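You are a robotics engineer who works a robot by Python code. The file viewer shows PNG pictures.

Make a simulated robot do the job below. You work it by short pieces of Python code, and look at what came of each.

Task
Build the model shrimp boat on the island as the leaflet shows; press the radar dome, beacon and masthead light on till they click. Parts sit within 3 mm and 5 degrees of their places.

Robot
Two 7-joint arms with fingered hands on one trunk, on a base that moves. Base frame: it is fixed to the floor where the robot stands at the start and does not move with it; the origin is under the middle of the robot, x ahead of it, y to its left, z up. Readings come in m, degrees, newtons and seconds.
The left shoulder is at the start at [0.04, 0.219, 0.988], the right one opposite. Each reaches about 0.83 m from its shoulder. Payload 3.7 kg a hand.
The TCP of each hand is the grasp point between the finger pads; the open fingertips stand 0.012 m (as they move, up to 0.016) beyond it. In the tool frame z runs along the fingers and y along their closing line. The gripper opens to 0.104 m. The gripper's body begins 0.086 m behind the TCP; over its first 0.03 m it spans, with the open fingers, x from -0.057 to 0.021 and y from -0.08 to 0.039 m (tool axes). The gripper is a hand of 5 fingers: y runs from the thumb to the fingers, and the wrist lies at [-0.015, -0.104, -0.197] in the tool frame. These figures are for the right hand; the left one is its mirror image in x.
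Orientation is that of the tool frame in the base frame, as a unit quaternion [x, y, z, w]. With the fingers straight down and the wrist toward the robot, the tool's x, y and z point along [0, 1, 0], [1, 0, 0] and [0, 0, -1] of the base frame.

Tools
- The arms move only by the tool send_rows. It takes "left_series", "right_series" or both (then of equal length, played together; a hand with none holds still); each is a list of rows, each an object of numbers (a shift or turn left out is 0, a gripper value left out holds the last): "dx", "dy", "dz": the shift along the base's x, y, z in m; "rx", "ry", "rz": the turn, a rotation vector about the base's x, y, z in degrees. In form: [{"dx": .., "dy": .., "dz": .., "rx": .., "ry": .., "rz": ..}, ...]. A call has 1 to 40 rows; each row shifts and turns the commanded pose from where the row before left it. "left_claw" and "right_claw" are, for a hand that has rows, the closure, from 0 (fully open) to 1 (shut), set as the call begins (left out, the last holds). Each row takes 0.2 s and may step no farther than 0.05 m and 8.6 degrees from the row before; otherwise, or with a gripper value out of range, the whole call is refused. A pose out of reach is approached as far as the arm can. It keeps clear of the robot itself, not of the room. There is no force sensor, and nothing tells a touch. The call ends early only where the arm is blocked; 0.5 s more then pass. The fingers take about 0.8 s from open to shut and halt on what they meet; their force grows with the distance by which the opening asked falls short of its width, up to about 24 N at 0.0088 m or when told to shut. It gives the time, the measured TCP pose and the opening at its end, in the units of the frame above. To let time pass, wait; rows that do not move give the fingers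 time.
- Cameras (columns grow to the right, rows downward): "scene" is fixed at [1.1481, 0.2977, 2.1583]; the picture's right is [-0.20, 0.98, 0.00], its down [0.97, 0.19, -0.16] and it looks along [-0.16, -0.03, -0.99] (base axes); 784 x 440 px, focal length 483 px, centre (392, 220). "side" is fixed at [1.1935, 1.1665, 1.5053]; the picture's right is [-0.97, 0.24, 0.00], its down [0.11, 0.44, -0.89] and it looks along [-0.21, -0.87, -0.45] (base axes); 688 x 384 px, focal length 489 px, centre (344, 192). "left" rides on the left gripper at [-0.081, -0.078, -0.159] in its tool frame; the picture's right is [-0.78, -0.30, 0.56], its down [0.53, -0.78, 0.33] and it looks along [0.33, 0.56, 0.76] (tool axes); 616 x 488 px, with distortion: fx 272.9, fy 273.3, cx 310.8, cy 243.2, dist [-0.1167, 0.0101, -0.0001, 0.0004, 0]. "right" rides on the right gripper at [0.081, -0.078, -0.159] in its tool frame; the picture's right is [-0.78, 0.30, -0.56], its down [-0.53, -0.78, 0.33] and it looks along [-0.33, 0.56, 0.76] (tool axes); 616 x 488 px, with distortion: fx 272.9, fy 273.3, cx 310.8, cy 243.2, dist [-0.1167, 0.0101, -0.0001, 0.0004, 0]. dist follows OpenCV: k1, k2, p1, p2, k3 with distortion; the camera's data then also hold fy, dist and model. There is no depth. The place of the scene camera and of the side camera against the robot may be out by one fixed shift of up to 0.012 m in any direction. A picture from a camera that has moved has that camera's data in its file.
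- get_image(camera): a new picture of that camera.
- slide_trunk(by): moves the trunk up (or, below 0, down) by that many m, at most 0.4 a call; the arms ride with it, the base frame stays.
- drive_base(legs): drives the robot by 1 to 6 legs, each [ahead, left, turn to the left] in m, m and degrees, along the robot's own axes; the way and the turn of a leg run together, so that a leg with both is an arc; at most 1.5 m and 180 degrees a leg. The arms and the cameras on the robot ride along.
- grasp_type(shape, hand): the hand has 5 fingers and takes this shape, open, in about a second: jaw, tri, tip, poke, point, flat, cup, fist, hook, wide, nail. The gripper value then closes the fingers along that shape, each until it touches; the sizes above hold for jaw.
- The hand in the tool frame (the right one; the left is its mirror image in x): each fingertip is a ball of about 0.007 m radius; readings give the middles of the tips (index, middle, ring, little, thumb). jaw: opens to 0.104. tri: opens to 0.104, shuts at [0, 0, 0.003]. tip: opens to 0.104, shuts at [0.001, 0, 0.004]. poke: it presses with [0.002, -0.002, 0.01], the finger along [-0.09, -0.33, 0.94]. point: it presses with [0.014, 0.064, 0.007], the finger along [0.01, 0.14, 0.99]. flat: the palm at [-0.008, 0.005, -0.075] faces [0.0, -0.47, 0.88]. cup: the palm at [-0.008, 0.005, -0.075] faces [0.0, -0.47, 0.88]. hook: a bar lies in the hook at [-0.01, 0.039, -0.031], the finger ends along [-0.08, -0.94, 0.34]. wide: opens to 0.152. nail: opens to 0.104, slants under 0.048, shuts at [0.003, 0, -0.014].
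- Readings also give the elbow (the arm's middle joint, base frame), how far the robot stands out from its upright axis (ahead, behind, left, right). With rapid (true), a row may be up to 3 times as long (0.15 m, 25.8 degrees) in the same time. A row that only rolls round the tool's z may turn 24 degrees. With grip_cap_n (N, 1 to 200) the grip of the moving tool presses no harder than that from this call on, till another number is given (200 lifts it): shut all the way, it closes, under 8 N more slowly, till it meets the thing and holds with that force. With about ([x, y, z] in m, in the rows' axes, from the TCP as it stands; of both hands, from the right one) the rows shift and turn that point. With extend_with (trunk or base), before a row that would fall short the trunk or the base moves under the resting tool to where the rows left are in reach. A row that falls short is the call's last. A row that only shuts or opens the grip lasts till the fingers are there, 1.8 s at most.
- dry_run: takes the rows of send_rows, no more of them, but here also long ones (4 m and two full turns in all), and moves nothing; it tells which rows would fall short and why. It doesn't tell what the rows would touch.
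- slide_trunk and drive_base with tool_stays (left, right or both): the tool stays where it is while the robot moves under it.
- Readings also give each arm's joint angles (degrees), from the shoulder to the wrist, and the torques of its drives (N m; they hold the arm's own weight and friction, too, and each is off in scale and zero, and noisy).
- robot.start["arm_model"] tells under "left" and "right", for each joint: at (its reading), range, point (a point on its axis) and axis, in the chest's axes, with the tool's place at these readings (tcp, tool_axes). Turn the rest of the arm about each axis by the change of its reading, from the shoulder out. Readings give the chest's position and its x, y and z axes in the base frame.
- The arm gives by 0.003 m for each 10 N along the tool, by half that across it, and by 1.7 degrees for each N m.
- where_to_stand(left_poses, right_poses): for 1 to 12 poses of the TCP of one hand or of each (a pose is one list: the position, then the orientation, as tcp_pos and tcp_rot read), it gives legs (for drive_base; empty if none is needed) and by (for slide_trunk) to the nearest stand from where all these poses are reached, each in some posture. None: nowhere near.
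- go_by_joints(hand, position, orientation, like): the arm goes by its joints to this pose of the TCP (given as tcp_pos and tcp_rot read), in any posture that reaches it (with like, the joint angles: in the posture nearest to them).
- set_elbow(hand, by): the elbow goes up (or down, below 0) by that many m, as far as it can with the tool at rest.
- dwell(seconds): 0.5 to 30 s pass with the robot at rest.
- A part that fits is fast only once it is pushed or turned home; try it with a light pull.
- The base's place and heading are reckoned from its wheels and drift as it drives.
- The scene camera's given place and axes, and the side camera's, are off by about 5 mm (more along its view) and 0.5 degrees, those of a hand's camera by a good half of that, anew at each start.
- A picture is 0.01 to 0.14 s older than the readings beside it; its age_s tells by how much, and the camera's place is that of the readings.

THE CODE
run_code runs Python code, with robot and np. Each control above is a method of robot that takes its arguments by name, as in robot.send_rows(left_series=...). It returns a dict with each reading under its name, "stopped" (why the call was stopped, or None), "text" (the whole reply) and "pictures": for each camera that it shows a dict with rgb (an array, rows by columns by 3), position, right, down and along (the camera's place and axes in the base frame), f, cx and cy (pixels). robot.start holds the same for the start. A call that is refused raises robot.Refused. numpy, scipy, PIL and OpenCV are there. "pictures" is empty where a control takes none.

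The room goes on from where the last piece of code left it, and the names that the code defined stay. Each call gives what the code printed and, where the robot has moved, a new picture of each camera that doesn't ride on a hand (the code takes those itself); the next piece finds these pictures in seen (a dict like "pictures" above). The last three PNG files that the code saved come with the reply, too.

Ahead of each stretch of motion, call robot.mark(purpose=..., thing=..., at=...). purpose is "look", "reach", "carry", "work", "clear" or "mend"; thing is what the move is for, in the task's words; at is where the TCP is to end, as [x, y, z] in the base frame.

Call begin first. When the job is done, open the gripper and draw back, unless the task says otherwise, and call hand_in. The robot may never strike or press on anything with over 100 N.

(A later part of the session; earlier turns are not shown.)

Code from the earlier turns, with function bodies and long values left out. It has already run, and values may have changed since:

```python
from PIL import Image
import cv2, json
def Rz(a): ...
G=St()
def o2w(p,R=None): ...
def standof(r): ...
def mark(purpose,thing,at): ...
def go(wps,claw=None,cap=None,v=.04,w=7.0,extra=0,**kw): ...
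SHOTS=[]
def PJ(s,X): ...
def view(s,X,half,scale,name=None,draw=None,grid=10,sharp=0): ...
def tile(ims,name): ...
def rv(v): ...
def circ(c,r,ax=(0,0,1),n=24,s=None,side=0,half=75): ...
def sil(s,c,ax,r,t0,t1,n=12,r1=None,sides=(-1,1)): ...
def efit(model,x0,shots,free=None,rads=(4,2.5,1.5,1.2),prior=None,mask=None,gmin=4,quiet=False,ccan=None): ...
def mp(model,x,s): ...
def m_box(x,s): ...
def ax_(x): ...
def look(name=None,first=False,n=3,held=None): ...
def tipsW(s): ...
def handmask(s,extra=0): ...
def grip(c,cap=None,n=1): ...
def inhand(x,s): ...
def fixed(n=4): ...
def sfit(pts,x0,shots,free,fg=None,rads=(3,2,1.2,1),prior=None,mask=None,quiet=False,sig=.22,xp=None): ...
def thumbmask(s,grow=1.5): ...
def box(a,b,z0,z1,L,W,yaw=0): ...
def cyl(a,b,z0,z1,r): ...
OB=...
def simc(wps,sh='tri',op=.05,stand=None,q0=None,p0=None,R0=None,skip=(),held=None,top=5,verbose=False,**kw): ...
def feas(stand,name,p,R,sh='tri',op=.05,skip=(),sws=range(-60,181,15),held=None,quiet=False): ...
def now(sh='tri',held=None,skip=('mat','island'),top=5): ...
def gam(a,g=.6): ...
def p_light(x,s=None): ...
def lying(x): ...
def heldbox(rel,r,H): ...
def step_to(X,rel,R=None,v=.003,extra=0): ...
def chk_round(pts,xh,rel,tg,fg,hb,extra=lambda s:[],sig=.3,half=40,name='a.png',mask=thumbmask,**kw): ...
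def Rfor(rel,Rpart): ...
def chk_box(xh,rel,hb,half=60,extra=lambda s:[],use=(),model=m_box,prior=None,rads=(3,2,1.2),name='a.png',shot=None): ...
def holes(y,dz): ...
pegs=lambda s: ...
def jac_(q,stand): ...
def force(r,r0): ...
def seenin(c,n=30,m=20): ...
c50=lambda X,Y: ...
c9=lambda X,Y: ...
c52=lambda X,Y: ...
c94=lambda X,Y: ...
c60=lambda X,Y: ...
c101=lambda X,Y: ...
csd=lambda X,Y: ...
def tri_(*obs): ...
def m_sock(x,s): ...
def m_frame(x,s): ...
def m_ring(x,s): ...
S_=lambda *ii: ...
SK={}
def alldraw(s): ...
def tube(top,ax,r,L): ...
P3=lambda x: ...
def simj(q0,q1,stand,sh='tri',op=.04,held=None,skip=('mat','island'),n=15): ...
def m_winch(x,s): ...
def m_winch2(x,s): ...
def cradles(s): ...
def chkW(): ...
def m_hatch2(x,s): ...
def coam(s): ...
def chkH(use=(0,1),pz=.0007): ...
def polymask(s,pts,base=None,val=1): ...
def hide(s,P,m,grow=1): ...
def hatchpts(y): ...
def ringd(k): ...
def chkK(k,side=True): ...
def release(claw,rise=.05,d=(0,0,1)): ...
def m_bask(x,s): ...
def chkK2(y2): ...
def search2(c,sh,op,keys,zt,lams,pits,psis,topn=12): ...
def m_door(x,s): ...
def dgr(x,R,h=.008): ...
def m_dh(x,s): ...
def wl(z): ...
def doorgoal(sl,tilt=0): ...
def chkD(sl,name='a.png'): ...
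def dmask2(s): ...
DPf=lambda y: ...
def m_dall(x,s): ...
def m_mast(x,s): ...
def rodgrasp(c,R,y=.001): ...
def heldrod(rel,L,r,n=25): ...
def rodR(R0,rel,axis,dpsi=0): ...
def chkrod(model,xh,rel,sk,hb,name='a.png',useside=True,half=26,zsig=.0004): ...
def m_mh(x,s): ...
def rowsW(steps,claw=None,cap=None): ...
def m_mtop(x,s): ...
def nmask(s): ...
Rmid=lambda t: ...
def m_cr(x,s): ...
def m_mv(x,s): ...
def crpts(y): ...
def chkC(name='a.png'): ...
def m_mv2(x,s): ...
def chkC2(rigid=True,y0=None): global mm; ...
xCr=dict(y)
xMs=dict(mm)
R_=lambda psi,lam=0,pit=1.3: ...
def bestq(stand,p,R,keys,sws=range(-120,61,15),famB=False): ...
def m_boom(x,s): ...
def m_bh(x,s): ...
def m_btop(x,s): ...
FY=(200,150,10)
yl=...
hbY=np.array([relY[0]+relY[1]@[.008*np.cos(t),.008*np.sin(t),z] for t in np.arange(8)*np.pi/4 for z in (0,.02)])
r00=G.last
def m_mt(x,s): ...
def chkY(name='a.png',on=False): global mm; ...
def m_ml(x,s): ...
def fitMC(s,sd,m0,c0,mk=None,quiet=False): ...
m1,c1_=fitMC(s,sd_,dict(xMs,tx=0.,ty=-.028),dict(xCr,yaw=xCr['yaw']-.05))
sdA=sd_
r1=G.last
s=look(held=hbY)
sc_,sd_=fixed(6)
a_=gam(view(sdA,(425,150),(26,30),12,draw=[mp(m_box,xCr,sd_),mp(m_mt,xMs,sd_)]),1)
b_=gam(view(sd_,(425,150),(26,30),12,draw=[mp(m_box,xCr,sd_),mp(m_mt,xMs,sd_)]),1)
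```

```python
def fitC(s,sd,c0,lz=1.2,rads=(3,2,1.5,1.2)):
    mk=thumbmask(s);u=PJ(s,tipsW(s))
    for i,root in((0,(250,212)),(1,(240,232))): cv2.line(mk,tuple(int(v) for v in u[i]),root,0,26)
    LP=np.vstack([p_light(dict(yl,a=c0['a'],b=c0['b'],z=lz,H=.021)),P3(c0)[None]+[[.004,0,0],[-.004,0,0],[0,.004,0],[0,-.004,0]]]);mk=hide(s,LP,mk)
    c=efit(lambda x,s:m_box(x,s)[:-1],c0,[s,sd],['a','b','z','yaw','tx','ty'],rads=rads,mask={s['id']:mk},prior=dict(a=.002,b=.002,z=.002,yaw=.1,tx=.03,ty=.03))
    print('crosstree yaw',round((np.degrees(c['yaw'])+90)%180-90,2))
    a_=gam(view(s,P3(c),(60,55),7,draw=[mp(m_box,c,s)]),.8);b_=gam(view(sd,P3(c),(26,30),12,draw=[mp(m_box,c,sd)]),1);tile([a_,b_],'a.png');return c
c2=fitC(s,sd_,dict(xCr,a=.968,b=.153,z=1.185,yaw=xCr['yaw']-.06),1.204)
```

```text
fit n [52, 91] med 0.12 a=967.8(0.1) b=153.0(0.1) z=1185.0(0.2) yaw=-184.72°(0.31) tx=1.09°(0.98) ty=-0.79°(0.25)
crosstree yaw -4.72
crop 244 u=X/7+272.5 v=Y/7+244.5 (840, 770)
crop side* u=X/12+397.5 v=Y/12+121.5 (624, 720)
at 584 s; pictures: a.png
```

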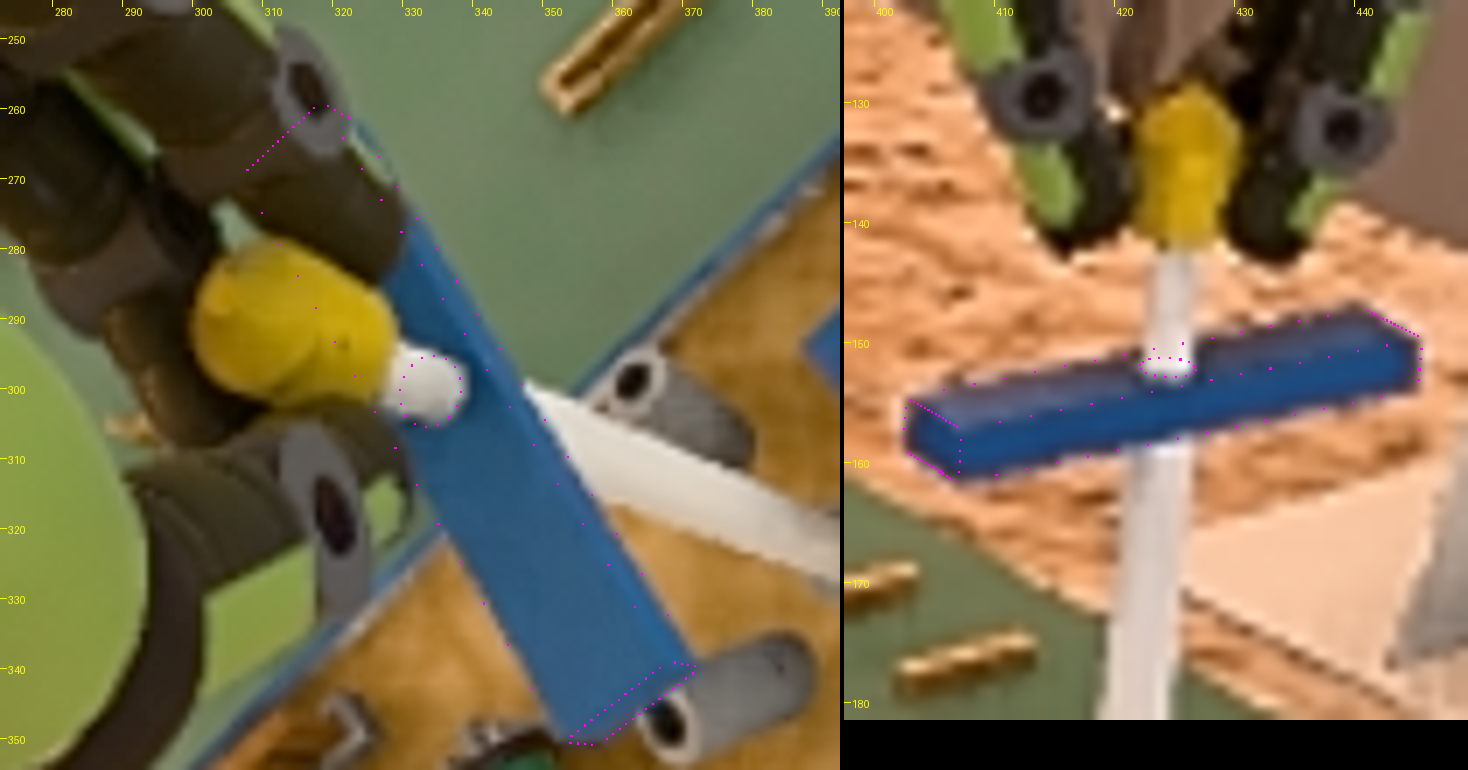

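```python
mark('mend','crosstree',G.p+[0,0,-.004])
hc=np.array([.9676,.1531,G.p[2]]);dR=rv([0,0,np.radians(4.7)])
go([(np.array([.9688,.1526,G.p[2]-.0025])+dR@(G.p-hc),dR@G.R)],v=.002,w=1.3)
s=look(held=hbY);sc_,sd_=fixed(6)
c2=fitC(s,sd_,dict(c2,a=.9688,b=.1526,z=1.1825,yaw=c2['yaw']+.07),1.2015)
```

```text
t 585.7 stop None tcp [0.9715 0.1512 1.2085] [169.72  -0.31   1.36] err [-0.3  1.1 -0.1] w 0.0066 J [119.6, 9.0, 79.5, 94.0, -89.2, -68.3, -53.5] sw -72 d 0.445 leaf 0.501 stand [  1.699   0.097 111.616   1.225]
shot 245 {'g': 376, 'd': 54} med 0.07 sd [0.1  0.21 0.07] TCP [0.9718 0.1499 1.2088] [169.71  -0.27   1.36] vs cmd [ 0.05 -0.2   0.21] [ 0.06  0.08 -0.04]
fit n [49, 95] med 0.11 a=968.9(0.1) b=152.4(0.1) z=1182.8(0.2) yaw=-180.41°(0.31) tx=2.17°(0.94) ty=-0.38°(0.23)
crosstree yaw -0.41
crop 245 u=X/7+272.5 v=Y/7+244.5 (840, 770)
crop side* u=X/12+396.5 v=Y/12+122.5 (624, 720)
at 586 s; pictures: scene, side, a.png
```

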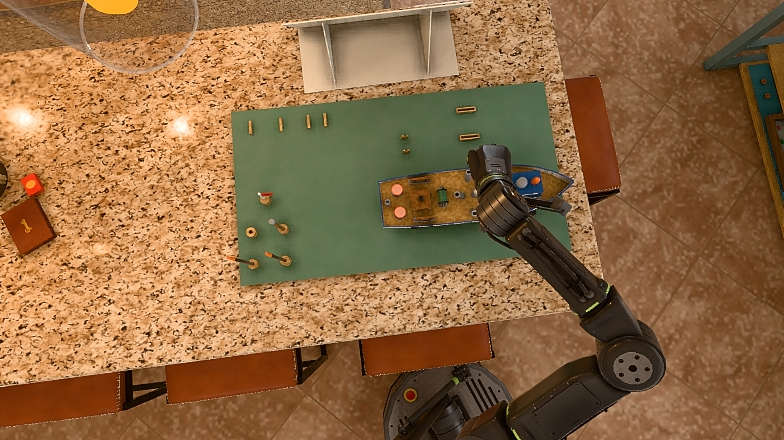

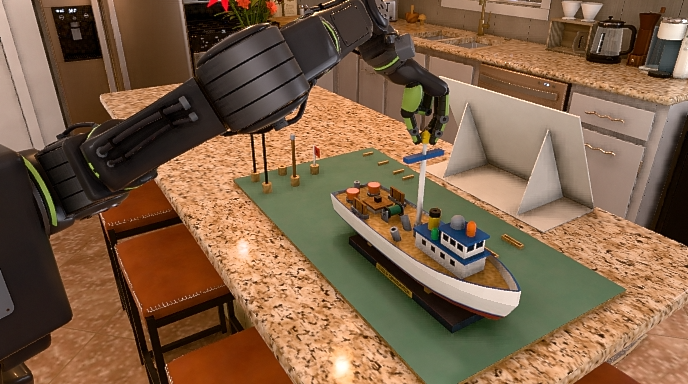

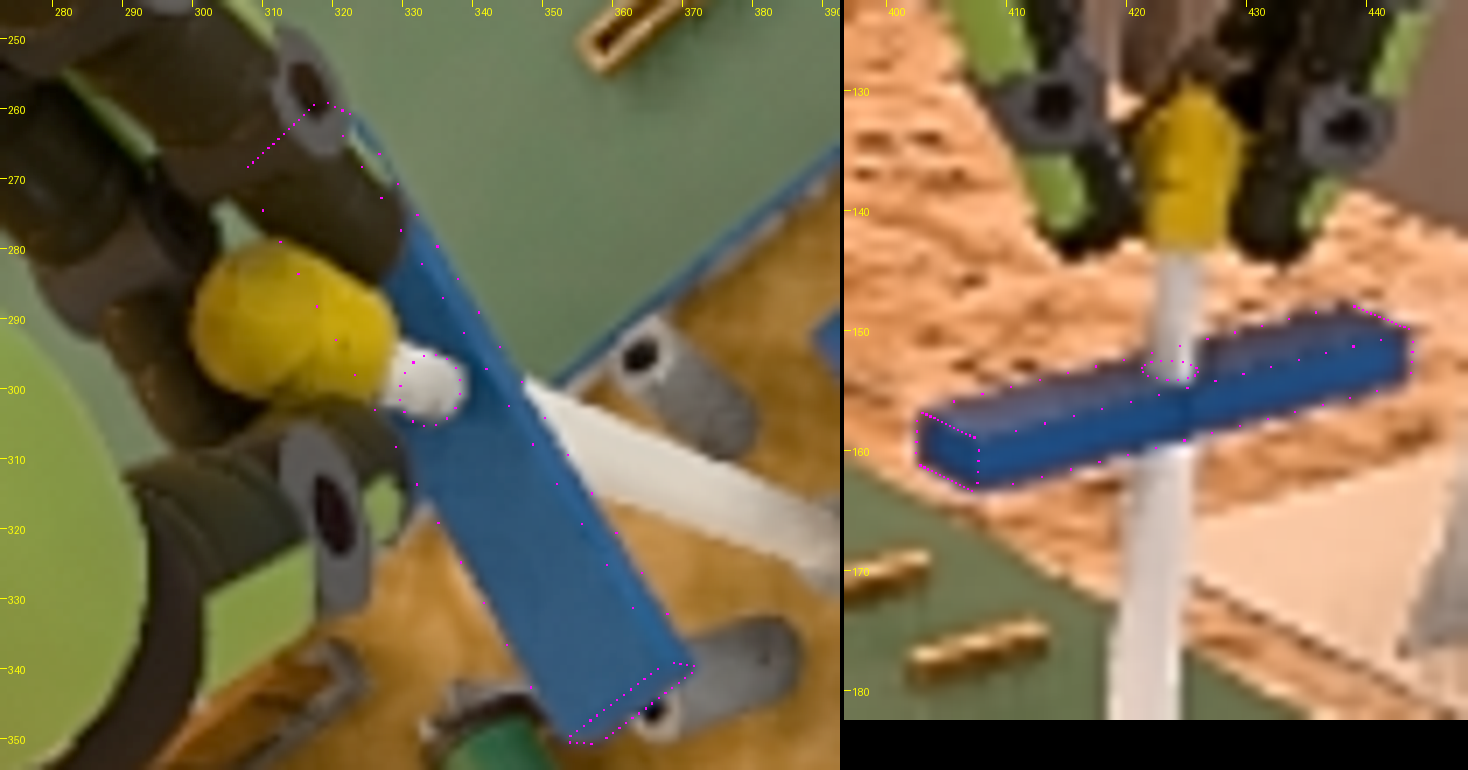

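```python
rowsW([(0,0,-.0011),(0,0,-.001)])
mark('clear','masthead light',G.p+[0,0,.05])
grip(.68,200,n=3)
s=look();sc_,sd_=fixed(6)
c2=fitC(s,sd_,dict(c2,z=1.181),1.2)
m1=efit(m_ml,xMs,[s,sd_],['tx','ty'],rads=(2,1.5,1.2),mask={s['id']:hide(s,crpts(c2),handmask(s))})
yy=dict(yl,a=c2['a'],b=c2['b'],z=1.2,tx=0.,ty=0.);s['em']=thumbmask(s);u=PJ(sd_,P3(yy))[0];ms=np.zeros(sd_['rgb'].shape[:2],np.uint8);ms[int(u[1]-7):int(u[1]+6)]=1;sd_['em']=ms
yy=sfit(p_light,yy,[s,sd_],['a','b','z'],fg=FY,sig=.3);sd_.pop('em');print('light bottom above crosstree top',yy['z']-c2['z'])
```

```text
t 586.3 stop None tcp [0.9712 0.1497 1.2073] [169.72  -0.15   1.37] err [-0.6 -0.2  0.6] w 0.0066 J [119.4, 9.0, 79.6, 94.2, -88.9, -68.1, -53.7] sw -72 d 0.445 leaf 0.501 stand [  1.699   0.097 111.617   1.225]
t 587.9 stop None tcp [0.9712 0.1496 1.207 ] [169.72  -0.15   1.37] err [-0.6 -0.3  0.3] w 0.0345 J [119.3, 9.0, 79.7, 94.2, -89.0, -68.1, -53.7] sw -72 d 0.445 leaf 0.500 stand [  1.699   0.097 111.617   1.225]
tips [[-0.0095, 0.0243, 0.005], [0.0094, 0.0239, 0.004], [0.0247, -0.0069, -0.0557], [0.037, -0.0076, -0.0621], [-0.0003, -0.0239, 0.0036]]
shot 246 {'g': 375, 'd': 56} med 0.07 sd [0.1  0.21 0.07] TCP [0.9717 0.1502 1.2067] [169.71  -0.22   1.34] vs cmd [-0.08  0.25 -0.  ] [-0.05 -0.   -0.  ]
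fit n [54, 88] med 0.12 a=968.8(0.1) b=151.9(0.1) z=1181.2(0.2) yaw=-182.86°(0.22) tx=2.10°(0.79) ty=-0.10°(0.25)
crosstree yaw -2.86
crop 246 u=X/7+271.5 v=Y/7+244.5 (840, 770)
crop side* u=X/12+396.5 v=Y/12+123.5 (624, 720)
fit n [40, 58] med 0.13 tx=-0.32°(0.23) ty=0.51°(0.28)
sfit n [84, 28] med 0.20 a=969.1(0.3) b=152.5(0.2) z=1202.1(0.6)
light bottom above crosstree top 0.020973261545102373
at 588 s; pictures: scene, side, a.png
```

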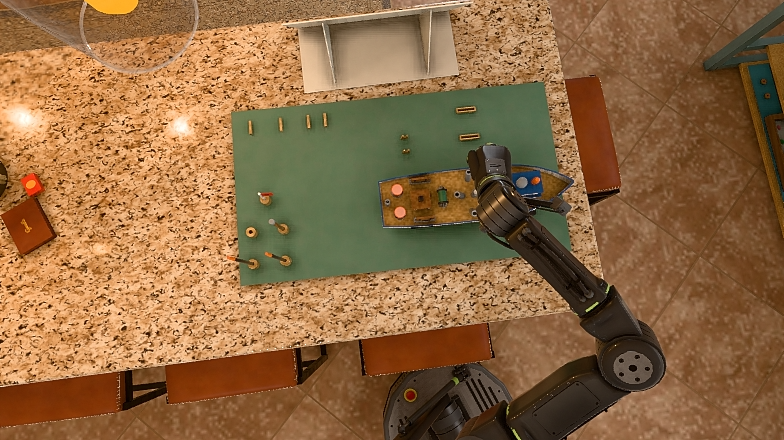

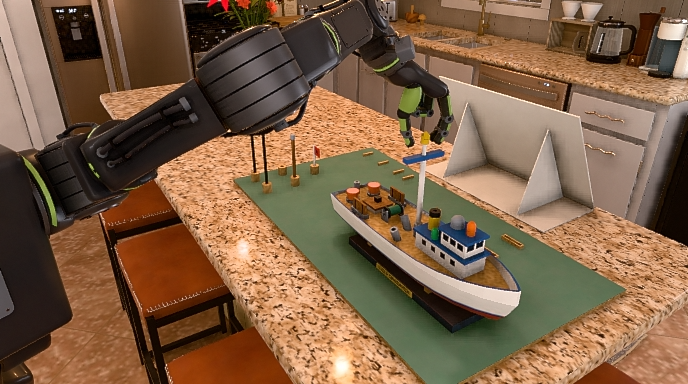

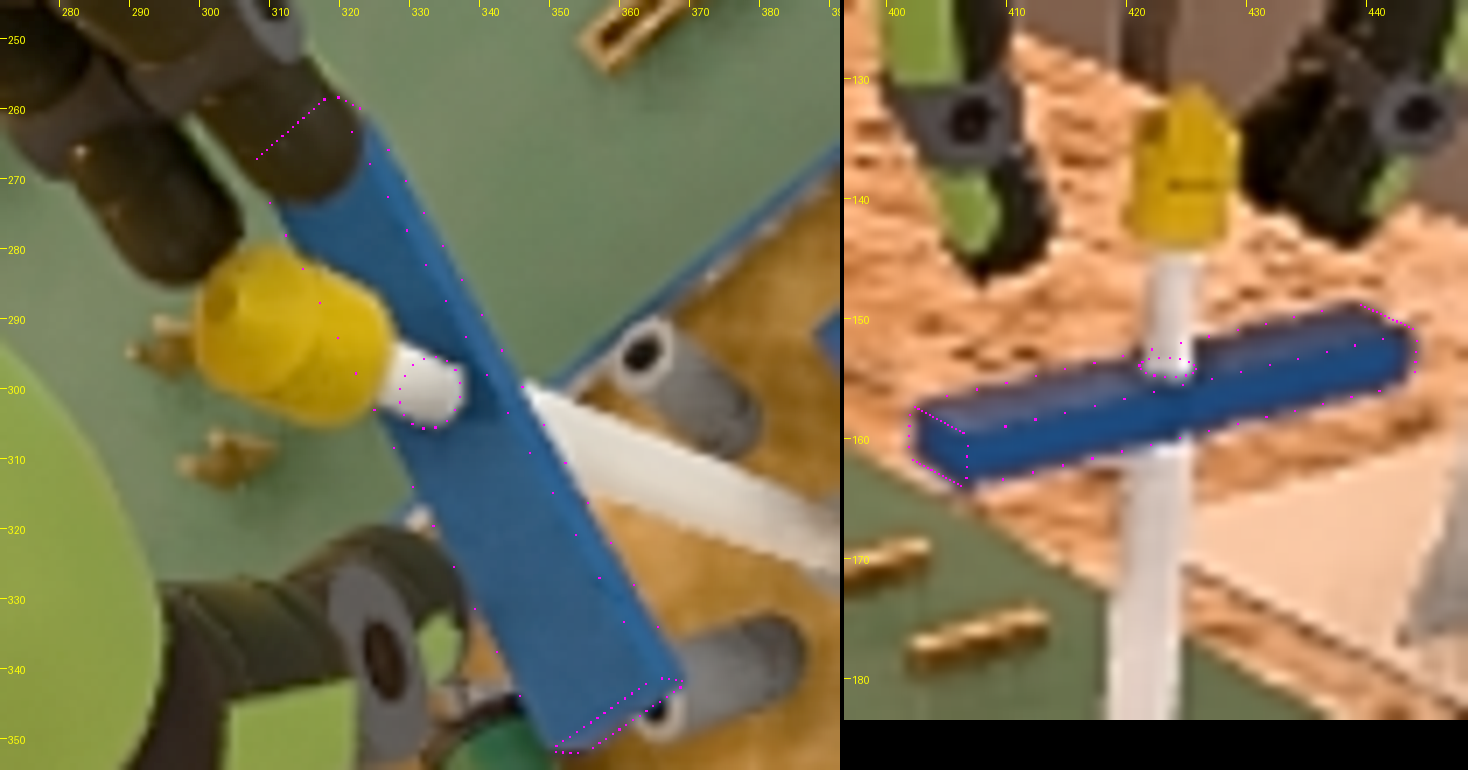

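```python
xCr=dict(c2);OB['cross']=box(.9688,.152,1.173,1.181,.08,.014,-2.9);OB['yellow']=cyl(.969,.1525,1.201,1.223,.0075)
def m_out(x,s):
    ax=ax_(x);c=P3(x)
    o=sil(s,c,ax,x['r'],x['t0'],x['L']-x['hc']-.012,26)+sil(s,c,ax,x['r2'],x['L']-x['hc']+.003,x['L']-.002,12)+[circ(c+ax*x['L'],x['r2'],ax,16,s,-1,60),circ(c+ax*(x['L']-x['hc']),x['r2'],ax,14,s,1,50)]
    return o
sdP=fixed(4)[1]
XO={}
for nm,c,ids in (('out1',(1.0683,-.4044),[222,223,225,227]),('out2',(1.0688,-.3242),[188,221,222,225,227])):
    x=dict(a=c[0],b=c[1],z=.9335,tx=0.,ty=0.,r=.0036,r2=.0038,t0=.035,L=.204,hc=.042)
    shs=[SHOTS[i] for i in ids]
    XO[nm]=efit(m_out,x,shs,['a','b','r','r2','L','hc','tx','ty'],rads=(4,3,2,1.5,1.2),mask={k['id']:handmask(k) for k in shs},prior=dict(a=.0005,b=.0005,tx=.02,ty=.02,hc=.01))
tile([gam(view(SHOTS[i],(400,300),(130,120),2.6,draw=[mp(m_out,XO[n],SHOTS[i]) for n in XO]),.8) for i in (223,227)],'a.png')
```

```text
fit n [90, 77, 47, 37] med 0.12 a=1068.7(0.1) b=-404.6(0.1) r=3.9(0.0) r2=3.7(0.0) L=198.1(0.3) hc=30.7(0.4) tx=0.06°(0.03) ty=-0.06°(0.03)
fit n [91, 91, 91, 84, 85] med 0.20 a=1069.4(0.1) b=-324.4(0.1) r=3.8(0.0) r2=3.6(0.0) L=202.9(0.2) hc=34.8(0.2) tx=0.10°(0.05) ty=0.00°(0.03)
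crop 223 u=X/2.6+269.5 v=Y/2.6+179.5 (676, 624)
crop 227 u=X/2.6+269.5 v=Y/2.6+179.5 (676, 624)
at 588 s; pictures: a.png
```

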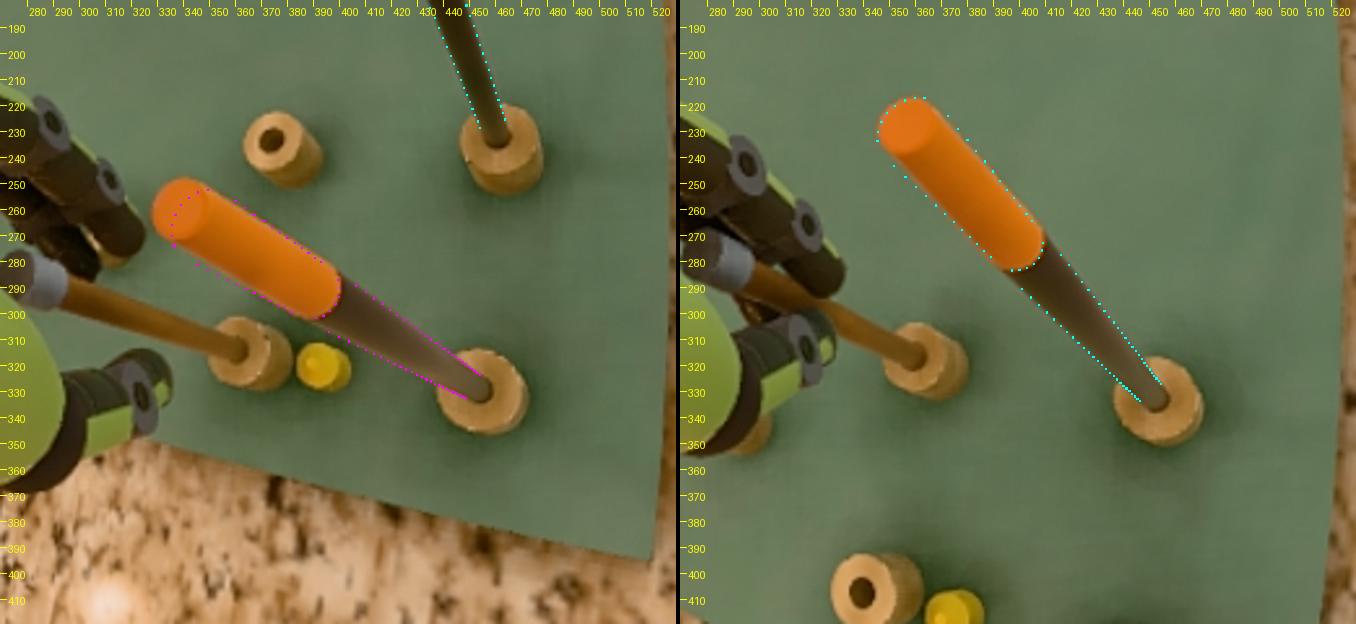

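```python
def m_out(x,s):
    ax=ax_(x);c=P3(x);L,h=x['L'],x['L']-x['hc']
    return sil(s,c,ax,x['r'],x['t0'],h-.012,26,r1=x['r1'])+sil(s,c,ax,x['r2'],h+.003,L-.002,12,r1=x['r3'])+[circ(c+ax*L,x['r3'],ax,16,s,-1,60),circ(c+ax*h,x['r2'],ax,14,s,1,50)]
for nm,ids in (('out1',[222,223,225,227]),('out2',[188,221,222,225,227])):
    shs=[SHOTS[i] for i in ids];x=dict(XO[nm],r=.004,r1=.0038,r2=.0037,r3=.0031,L=.2035,hc=.0355)
    XO[nm]=efit(m_out,x,shs,['a','b','r','r1','r2','r3','L','hc','tx','ty'],rads=(3,2,1.5,1.2),mask={k['id']:handmask(k) for k in shs},prior=dict(a=.0005,b=.0005,tx=.02,ty=.02,hc=.01))
Ro=R_(222,0,4);co=P3(XO['out2'])+ax_(XO['out2'])*.152;po=rodgrasp(co,Ro,y=0.)
p1=G.p+[0,0,.05]
q,_,_=simc([(p1,G.R)],op=.034,skip=('mat','island'),v=.02)
wp=[(G.p+[.005,-.03,.055],G.R),(np.array([1.03,-.15,1.23]),R_(200,0,3)),(po+[0,.015,.085],Ro),(po+[0,0,.06],Ro),(po,Ro)]
simc(wp,op=.024,q0=q,p0=G.p+[0,0,.03],R0=G.R,skip=('mat','island'),v=.04);
```

```text
fit n [90, 88, 46, 36] med 0.11 a=1068.6(0.1) b=-404.7(0.1) r=3.9(0.0) r1=3.9(0.0) r2=4.0(0.0) r3=3.1(0.0) L=203.2(0.1) hc=34.8(0.2) tx=-0.02°(0.03) ty=-0.02°(0.03)
fit n [91, 91, 91, 88, 91] med 0.13 a=1069.4(0.1) b=-324.5(0.1) r=3.9(0.0) r1=3.7(0.0) r2=3.9(0.0) r3=3.1(0.0) L=203.9(0.1) hc=34.8(0.2) tx=0.07°(0.04) ty=0.03°(0.03)
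rows 4 margin [ 48.  32.  68.  51.  70.  43. 120.] dmax 0.468 end q [122.   9.  75.  88. -94. -72. -48.] sw -73 | yellow/index@0 7.5 mast/index@0 10.0 cross/thumb@0 18.8 funnel/index@0 113.4 dome/index@0 120.2
rows 16 margin [ 22.  33.  72.  45.  68.  42. 105.] dmax 0.462 end q [148.  57.  56.  94. -78. -47. -67.] sw -57 | out2/thumb@14 8.2 yellow/index@0 12.1 mast/index@0 23.8 out1/ring@15 31.5 boomcap/index@15 46.9
at 588 s; pictures: none, as the robot has not moved
```

```python
go([(G.p+[0,0,.035],G.R)],v=.02)
mark('reach','outrigger',po)
wp=[(G.p+[.005,-.03,.02],G.R),(np.array([1.03,-.15,1.23]),R_(200,0,3)),(po+[0,.015,.085],Ro),(po+[0,0,.06],Ro),(po,Ro)]
go(wp,claw=.77,v=.04)
s=look();now()
x=efit(m_out,XO['out2'],[s,SHOTS[225]],['a','b','tx','ty'],rads=(2,1.5,1.2),mask={k['id']:handmask(k) for k in (s,SHOTS[225])},prior=dict(a=.0005,b=.0005,tx=.01,ty=.01))
print(G.R.T@(P3(x)+ax_(x)*.152-G.p))
gam(view(s,(325,295),(75,55),7,draw=[mp(m_out,XO['out2'],s),tipsW(s)]),.8).save('a.png')
```

```text
t 588.9 stop None tcp [0.9722 0.1505 1.2421] [169.72  -0.15   1.37] err [0.5 0.3 0.4] w 0.0345 J [121.6, 9.3, 75.9, 90.0, -92.5, -71.4, -50.1] sw -73 d 0.460 leaf 0.515 stand [  1.699   0.097 111.619   1.225]
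t 592.9 stop None tcp [ 1.0702 -0.3251  1.0899] [-137.97    0.04    3.92] err [ 0.4 -0.5  0.4] w 0.0226 J [148.9, 56.7, 55.4, 94.1, -78.7, -46.7, -66.7] sw -57 d 0.445 leaf 0.548 stand [  1.699   0.097 111.619   1.224]
shot 247 {'g': 393, 'd': 0} med 0.11 sd [0.09 0.12 0.09] TCP [ 1.0707 -0.3259  1.09  ] [-137.85    0.13    3.89] vs cmd [ 0.86 -1.24  0.47] [-0.02 -0.16  0.16]
out2/thumb 7.4 out1/ring 30.5 boomcap/index 48.4 boom/index 50.0 h_out2/thumb 122.4
fit n [77, 89] med 0.14 a=1069.2(0.1) b=-324.3(0.1) tx=0.09°(0.04) ty=0.08°(0.04)
[-0.0018 -0.0002  0.0044]
crop 247 u=X/7+249.5 v=Y/7+239.5 (1050, 770)
at 593 s; pictures: scene, side, a.png
```

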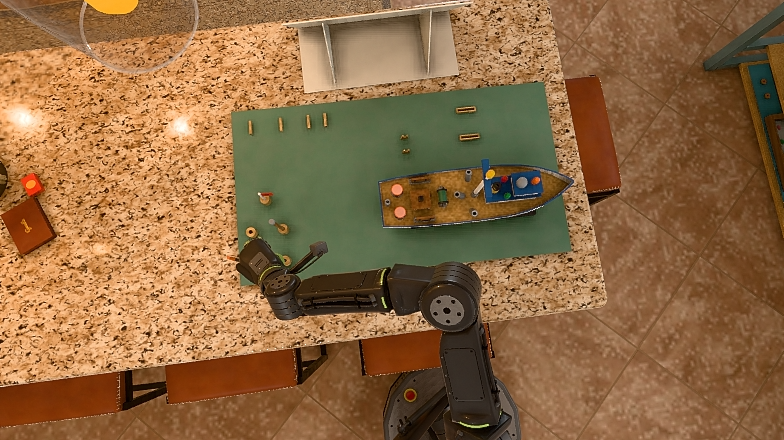

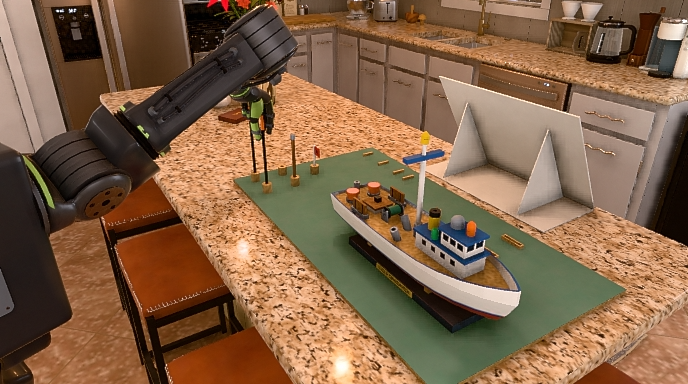

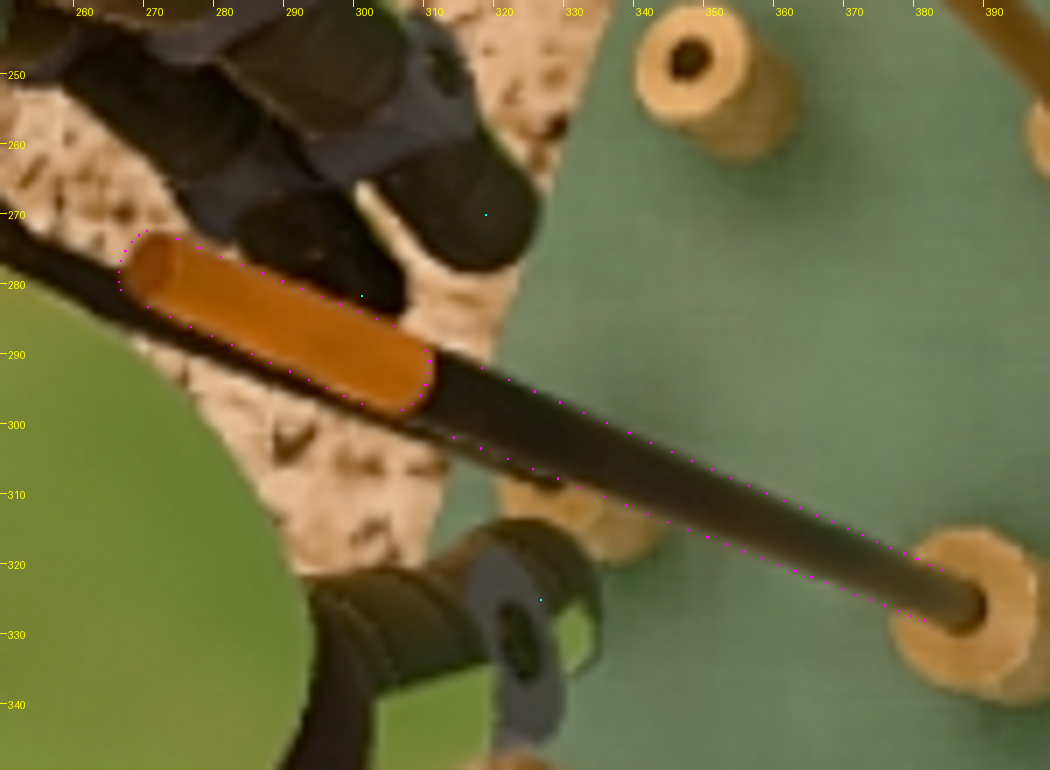

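```python
d=G.R@[-.0012,0,0];d[2]=0
rowsW([d,(0,0,0),(0,0,0),(0,0,0),(0,0,0),(0,0,0)],claw=1,cap=5);print(G.last['left_fingertips'])
r=G.last
if abs(r['left_fingertips'][4][1])>.0125: grip(1,5,n=2)
mark('carry','outrigger',[1.07,.1427,1.17])
p0=G.p.copy()
go([(p0+[0,0,.004],G.R),(p0+[0,0,.04],G.R)],v=.01)
s=look();sc_,sd_=fixed(5);print(G.last['left_fingertips'])
def m_oh(x,s):
    ax=ax_(x);c=P3(x)
    if 'dist' in s: return sil(s,c,ax,x['r'],.008,.125,34)+[circ(c,x['r'],ax,20,s,1,70)]+sil(s,c,ax,x['r2'],.174,.2,8,r1=x['r3'])
    return sil(s,c,ax,x['r'],.004,.125,34)+[circ(c,x['r'],ax,14,s,1,55)]
xh=dict(XO['out2'],r=.0039,z=.9335+G.p[2]-p0[2])
y=efit(m_oh,xh,[s,sd_],['a','b','z','tx','ty'],rads=(5,4,3,2,1.5,1.2),prior=dict(z=.001))
a_=gam(view(s,(335,300),(75,50),7,draw=[mp(m_oh,y,s)]),.8);b_=gam(view(sd_,P3(y)+[0,0,.06],(15,40),9,draw=[mp(m_oh,y,sd_)]),1);tile([a_,b_],'a.png');print(inhand(y,s),xh['z'])
```

```text
t 594.6 stop None tcp [ 1.0697 -0.3238  1.0883] [-137.96    0.04    3.92] err [-0.2  1.2 -1.7] w 0.0002 J [148.8, 56.6, 55.7, 94.0, -78.8, -46.5, -66.5] sw -57 d 0.446 leaf 0.546 stand [  1.699   0.098 111.628   1.224]
[[-0.0096, 0.0003, 0.0042], [0.0084, 0.0078, 0.0034], [0.0248, -0.0072, -0.0605], [0.0361, -0.0064, -0.0663], [-0.0008, -0.0072, 0.0036]]
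t 596.4 stop None tcp [ 1.0687 -0.3235  1.1301] [-137.73   -0.13    4.2 ] err [-1.2  1.5  0.1] w 0.0002 J [148.2, 54.6, 50.9, 92.4, -83.3, -51.1, -61.1] sw -60 d 0.451 leaf 0.555 stand [  1.699   0.098 111.628   1.224]
shot 248 {'g': 619, 'd': 0} med 0.08 sd [0.09 0.09 0.08] TCP [ 1.0694 -0.3251  1.1301] [-137.82   -0.13    4.18] vs cmd [-0.47 -0.14  0.12] [-0.    0.38  0.01]
[[-0.008, -0.0005, 0.0028], [0.0093, 0.0083, 0.0039], [0.0247, -0.0054, -0.0619], [0.037, -0.007, -0.0677], [-0.0008, -0.0072, 0.0036]]
fit n [41, 64] med 0.29 a=1067.4(0.2) b=-330.4(0.5) z=960.8(0.9) tx=-9.41°(0.70) ty=1.90°(0.09)
crop 248 u=X/7+259.5 v=Y/7+249.5 (1050, 700)
crop side* u=X/9+248.5 v=Y/9+117.5 (270, 720)
(array([ 0.003 , -0.0073,  0.1692]), array([[ 0.6731, -0.7326, -0.1012],
       [-0.7392, -0.6706, -0.0621],
       [-0.0223,  0.1166, -0.9929]])) 0.9736214657906488
at 596 s; pictures: scene, side, a.png
```

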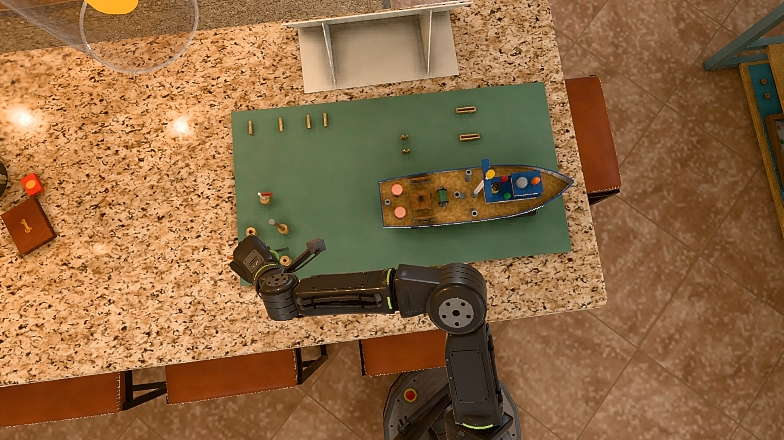

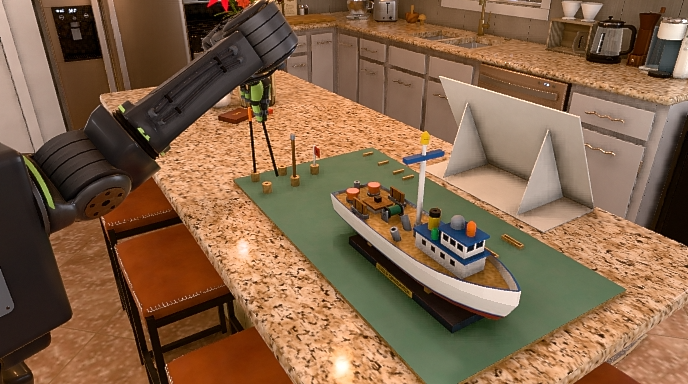

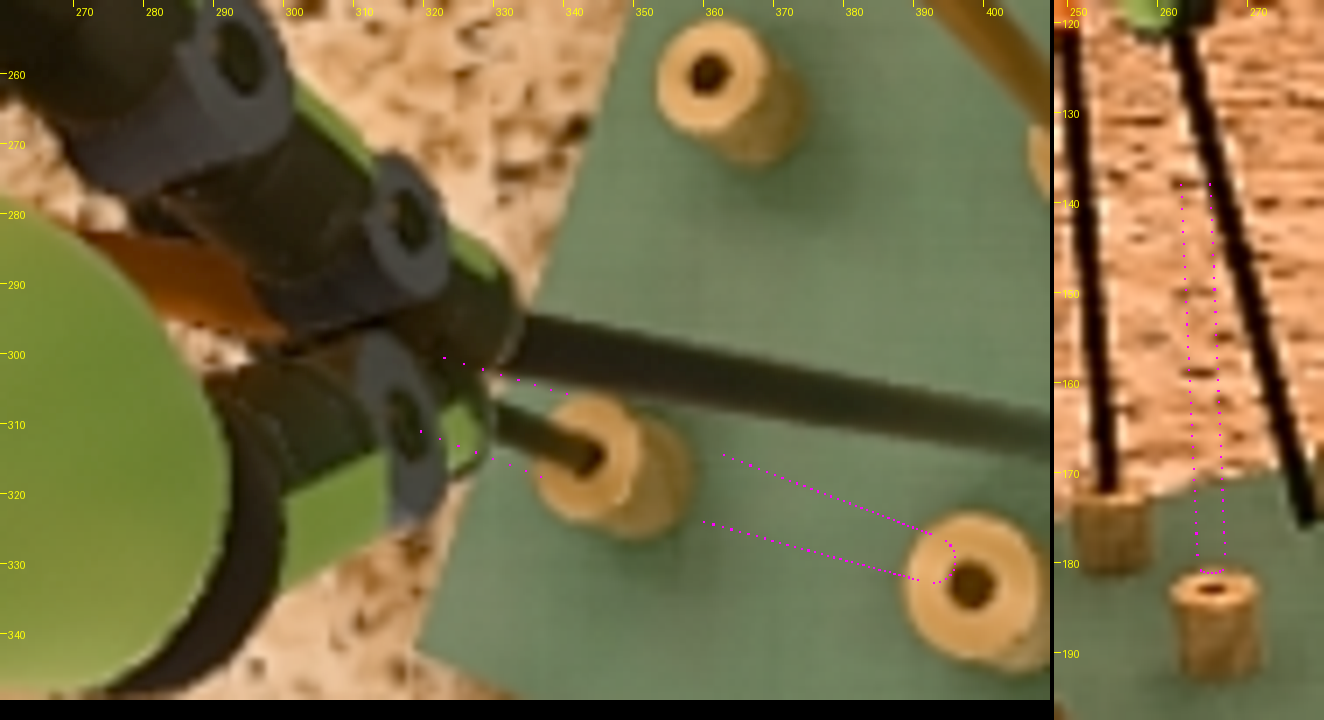

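```python
gam(view(s,(345,300),(100,60),6),.7).save('a.png')
```

```text
crop 248 u=X/6+244.5 v=Y/6+239.5 (1200, 720)
at 596 s; pictures: a.png
```

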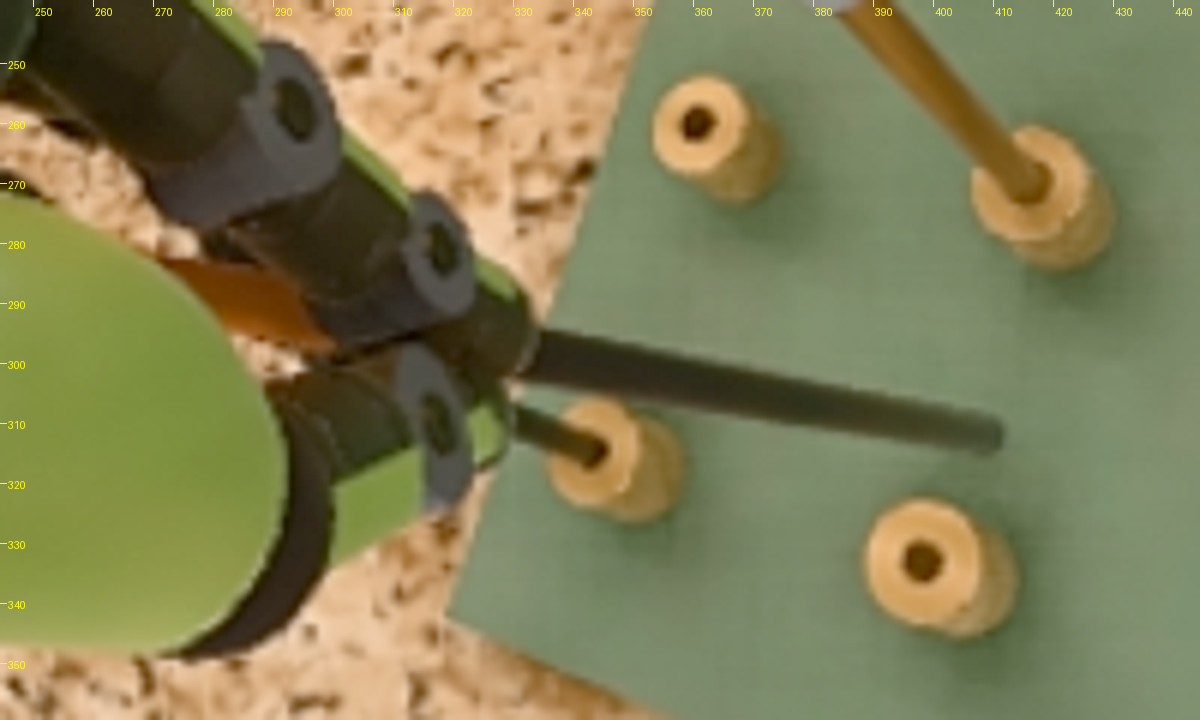

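```python
ft=tri_((s,(408,311.7)),(sd_,(276.5,175.5)));gp=G.p+G.R@[0,.001,.004];ax=(gp-ft)/np.linalg.norm(gp-ft)
def txy(ax):
    k=np.cross([0,0,1],ax);k=k/np.linalg.norm(k)*np.arccos(ax[2]);return dict(tx=k[0],ty=k[1])
def m_oh(x,s):
    ax=ax_(x);c=P3(x)
    if 'dist' in s: return sil(s,c,ax,x['r'],.008,.125,34)+[circ(c,x['r'],ax,20,s,1,70)]
    return sil(s,c,ax,x['r'],.004,.125,34)+[circ(c,x['r'],ax,14,s,1,55)]
xh=dict(xh,a=ft[0],b=ft[1],z=ft[2],**txy(ax))
y=efit(m_oh,xh,[s,sd_],['a','b','z','tx','ty'],rads=(3,2,1.5,1.2))
a_=gam(view(s,(345,300),(80,40),6,draw=[mp(m_out,y,s),mp(m_oh,y,s)]),.8);b_=gam(view(sd_,P3(y)+[0,0,.06],(20,40),6,draw=[mp(m_oh,y,sd_)]),1);tile([a_,b_],'a.png');rel=inhand(y,s);print(rel)
for t in (.14,.152,.17,.2035): print(t,np.round((rel[0]+rel[1][:,2]*t)*1e3,1))
```

```text
[ 1.0444 -0.3132  0.9758] [np.float64(0.3), np.float64(0.1)]
fit n [78, 75] med 0.16 a=1044.1(0.1) b=-312.2(0.3) z=976.3(0.7) tx=6.21°(0.46) ty=8.64°(0.08)
crop 248 u=X/6+264.5 v=Y/6+259.5 (960, 480)
crop side* u=X/6+254.5 v=Y/6+112.5 (240, 480)
(array([-0.0263, -0.0012,  0.1542]), array([[ 0.658 , -0.7316,  0.1783],
       [-0.7471, -0.6639,  0.033 ],
       [ 0.0942, -0.1549, -0.9834]]))
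0.14 [-1.3  3.5 16.5]
0.152 [0.8 3.8 4.7]
0.17 [  4.1   4.4 -13. ]
0.2035 [ 10.    5.5 -45.9]
at 596 s; pictures: a.png
```

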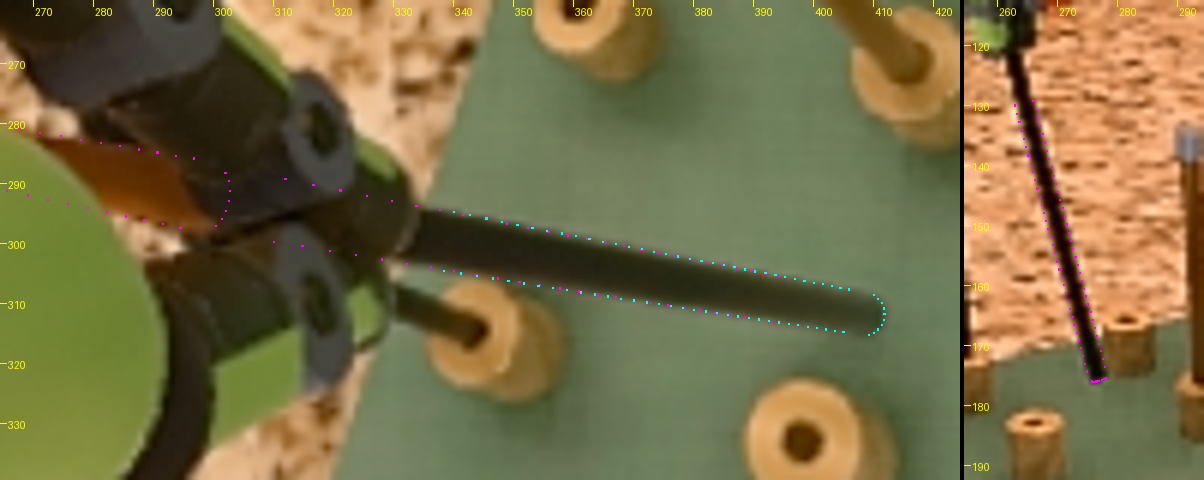

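```python
xh=dict(y);relO=inhand(xh,s);OB.pop('out2')
heldO=heldrod(relO,.203,.004);hbO=np.array([relO[0]+relO[1]@[.0045*np.cos(t),.0045*np.sin(t),z] for t in np.arange(8)*np.pi/4 for z in (0,.15)])
axS=ax_(SK['osS']);tS=P3(SK['osS']);st=standof(G.last)
Rup=rodR(G.R,relO,np.array([0,0,1.]))
def Rrod(dpsi,axis,rel,Rup):
    R=Rz(dpsi).as_matrix()@Rup;k=np.cross([0,0,1.],axis);n=np.linalg.norm(k);return (rv(k/n*np.arcsin(n))@R) if n>1e-9 else R
for dpsi in (-100,-85,-70,-50,-30):
    Rg=Rrod(dpsi,axS,relO,Rup);pg_=tS-Rg@relO[0]
    for h in (.008,-.022): feas(st,'%d %.3f'%(222+dpsi,h),pg_+axS*h,Rg,'tri',.002 if h>0 else .03,skip=('mat','island'),sws=range(-120,-14,15))
```

```text
122 0.008 d 0.282 sw [-90] [-30] best -75 11 cross 240 [ 114.   -1.   74.  133.  -62.  -95. -133.] | hand cross/middle 58 yellow/middle 87 mast/middle 90
122 -0.022 d 0.282 sw [-90] [-15] best -75 11 cross 216 [ 112.    1.   79.  133.  -57.  -94. -136.] | hand cross/middle 38 yellow/middle 73 mast/middle 73
137 0.008 d 0.264 sw [-105] [-30] best -105 7 cross 241 [  89.    2.   61.  137.  -48. -105. -104.] | hand cross/middle 59 yellow/middle 85 mast/middle 87
137 -0.022 d 0.264 sw [-105] [-15] best -105 7 cross 220 [  86.    2.   67.  137.  -42. -103. -104.] | hand cross/middle 34 yellow/middle 68 mast/middle 69
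152 0.008 d 0.255 sw [-120] [-30] best -120 6 cross 243 [  77.    2.   54.  138.  -47. -101.  -81.] | hand cross/middle 59 yellow/middle 82 mast/middle 85
152 -0.022 d 0.255 sw [-120] [-30] best -120 6 cross 224 [ 73.   1.  60. 138. -40. -98. -80.] | hand cross/middle 32 yellow/middle 64 mast/middle 66
172 0.008 d 0.262 sw [-120] [-30] best -120 7 cross 248 [ 77.  -7.  53. 137. -58. -83. -60.] | hand cross/index 58 yellow/middle 80 mast/middle 85
172 -0.022 d 0.262 sw [-120] [-15] best -120 7 cross 224 [ 73.  -8.  58. 137. -52. -81. -59.] | hand cross/index 31 yellow/middle 61 mast/middle 63
192 0.008 d 0.286 sw [-120] [-30] best -120 10 cross 244 [ 77. -13.  52. 132. -74. -71. -34.] | hand cross/index 55 yellow/index 75 mast/index 80
192 -0.022 d 0.286 sw [-120] [-15] best -30 12 cross 220 [152. -11. 126. 132.  64. -15. 156.] | hand cross/index 28 yellow/index 57 mast/index 59
at 596 s; pictures: none, as the robot has not moved
```

```python
for stt in [(1.71,-.10,112,1.225),(1.71,-.16,112,1.225),(1.71,-.16,102,1.225)]:
    print(stt)
    for dpsi in (-95,-80):
        Rg=Rrod(dpsi,axS,relO,Rup);pg_=tS-Rg@relO[0]
        print('  ',222+dpsi,[(sw,(lambda r:(r[2],r[4]) if r else None)(bestq(stt,pg_,Rg,['cross','mast'],sws=[sw],famB=True))) for sw in (-105,-90,-75,-60,-45)])
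    print('   here',[(sw,(lambda r:(r[2],r[4]) if r else None)(bestq(stt,G.p+[.02,0,.08],G.R,['out1'],sws=[sw],famB=True))) for sw in (-105,-90,-75,-60,-45)])
    print('   out1',[(sw,(lambda r:(r[2],r[4]) if r else None)(bestq(stt,np.array([1.0686,-.4047,1.09]),R_(200,-10,2),['boom'],sws=[sw],famB=True))) for sw in (-105,-90,-75,-60,-45)])
```

```text
(1.71, -0.1, 112, 1.225)
   127 [(-105, None), (-90, None), (-75, None), (-60, None), (-45, None)]
   142 [(-105, None), (-90, None), (-75, None), (-60, None), (-45, None)]
   here [(-105, (30, np.float64(0.368))), (-90, (30, np.float64(0.368))), (-75, (30, np.float64(0.368))), (-60, (30, np.float64(0.368))), (-45, (26, np.float64(0.368)))]
   out1 [(-105, (13, np.float64(0.407))), (-90, (23, np.float64(0.407))), (-75, (33, np.float64(0.407))), (-60, (33, np.float64(0.407))), (-45, (17, np.float64(0.407)))]
(1.71, -0.16, 112, 1.225)
   127 [(-105, None), (-90, None), (-75, None), (-60, None), (-45, None)]
   142 [(-105, None), (-90, None), (-75, None), (-60, None), (-45, None)]
   here [(-105, (27, np.float64(0.355))), (-90, (27, np.float64(0.355))), (-75, (27, np.float64(0.355))), (-60, (27, np.float64(0.355))), (-45, (27, np.float64(0.355)))]
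   out1 [(-105, (14, np.float64(0.371))), (-90, (24, np.float64(0.371))), (-75, (31, np.float64(0.371))), (-60, (31, np.float64(0.371))), (-45, (25, np.float64(0.371)))]
(1.71, -0.16, 102, 1.225)
   127 [(-105, (8, np.float64(0.363))), (-90, None), (-75, None), (-60, (5, np.float64(0.363))), (-45, (9, np.float64(0.363)))]
   142 [(-105, None), (-90, None), (-75, None), (-60, None), (-45, (7, np.float64(0.366)))]
   here [(-105, (28, np.float64(0.359))), (-90, (28, np.float64(0.359))), (-75, (28, np.float64(0.359))), (-60, (28, np.float64(0.359))), (-45, (25, np.float64(0.359)))]
   out1 [(-105, (13, np.float64(0.39))), (-90, (23, np.float64(0.39))), (-75, (33, np.float64(0.39))), (-60, (26, np.float64(0.39))), (-45, (11, np.float64(0.39)))]
at 596 s; pictures: none, as the robot has not moved
```

```python
res=[]
Rg=Rrod(-90,axS,relO,Rup);pg_=tS-Rg@relO[0]
for a in (1.71,1.77,1.83):
  for b in (-.2,-.1,0,.1):
    for h in (85,98,112):
        stt=(a,b,h,1.225);r1=bestq(stt,pg_,Rg,['cross'],sws=(-90,-75,-60,-45),famB=True);r2=bestq(stt,np.array([1.0686,-.4047,1.09]),R_(205,-10,2),['boom'],sws=(-90,-75,-60),famB=True)
        if r1 and r2: res.append((min(r1[2],r2[2]),stt,r1[1:],r2[1:5]))
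for x in sorted(res,key=lambda x:-x[0])[:10]: print(x)
```

```text
(38, (1.83, -0.1, 85, 1.225), (-90, 41, 237, np.float64(0.41), array([101.,  28.,  73., 103., -48., -73., -99.])), (-90, 38, 246, np.float64(0.56)))
(36, (1.83, 0, 98, 1.225), (-75, 36, 237, np.float64(0.392), array([ 112.,   17.,   80.,  108.,  -53.,  -71., -113.])), (-90, 37, 247, np.float64(0.588)))
(33, (1.83, -0.1, 98, 1.225), (-45, 33, 237, np.float64(0.42), array([ 133.,   10.,  103.,  101.,  -63.,  -36., -119.])), (-90, 36, 246, np.float64(0.524)))
(30, (1.83, -0.2, 98, 1.225), (-45, 30, 237, np.float64(0.468), array([129.,   7., 112.,  88., -76., -24., -98.])), (-75, 46, 247, np.float64(0.471)))
(28, (1.77, -0.2, 85, 1.225), (-90, 33, 237, np.float64(0.399), array([100.,  10.,  76., 106., -55., -61., -89.])), (-90, 28, 239, np.float64(0.452)))
(27, (1.77, -0.1, 85, 1.225), (-90, 27, 237, np.float64(0.356), array([ 100.,   19.,   72.,  117.,  -50.,  -77., -103.])), (-90, 34, 240, np.float64(0.516)))
(25, (1.83, 0, 112, 1.225), (-45, 25, 237, np.float64(0.408), array([ 133.,    2.,  108.,  104.,  -62.,  -43., -123.])), (-90, 42, 247, np.float64(0.556)))
(23, (1.77, -0.1, 98, 1.225), (-45, 23, 237, np.float64(0.368), array([ 136.,   -0.,  104.,  114.,  -58.,  -36., -124.])), (-90, 33, 238, np.float64(0.477)))
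(23, (1.77, 0, 98, 1.225), (-90, 23, 237, np.float64(0.336), array([ 100.,   12.,   72.,  121.,  -49.,  -85., -109.])), (-90, 35, 242, np.float64(0.547)))
(23, (1.77, 0.1, 112, 1.225), (-75, 23, 237, np.float64(0.334), array([ 112.,    4.,   80.,  121.,  -54.,  -82., -122.])), (-90, 33, 246, np.float64(0.585)))
at 596 s; pictures: none, as the robot has not moved
```

```python
r=robot.get_image(camera='right');p=r['pictures']['right'];print(o2w(p['position']),p['along'],G.yaw)
Image.fromarray(p['rgb']).save('a.png')
print(G.last['stands out'],o2w(G.last['right_tcp_pos']),o2w(G.last['right_elbow']))
Image.fromarray(SHOTS[228]['rgb']).save('b.png')
```

```text
[1.6265 0.3871 1.3802] [-0.3828  0.7695 -0.5113] 16.26582702222787
[0.5, 0.297, 0.786, 0.494] [1.6155 0.5331 1.2545] [2.0184 0.4669 1.3754]
at 596 s; pictures: a.png, b.png
```

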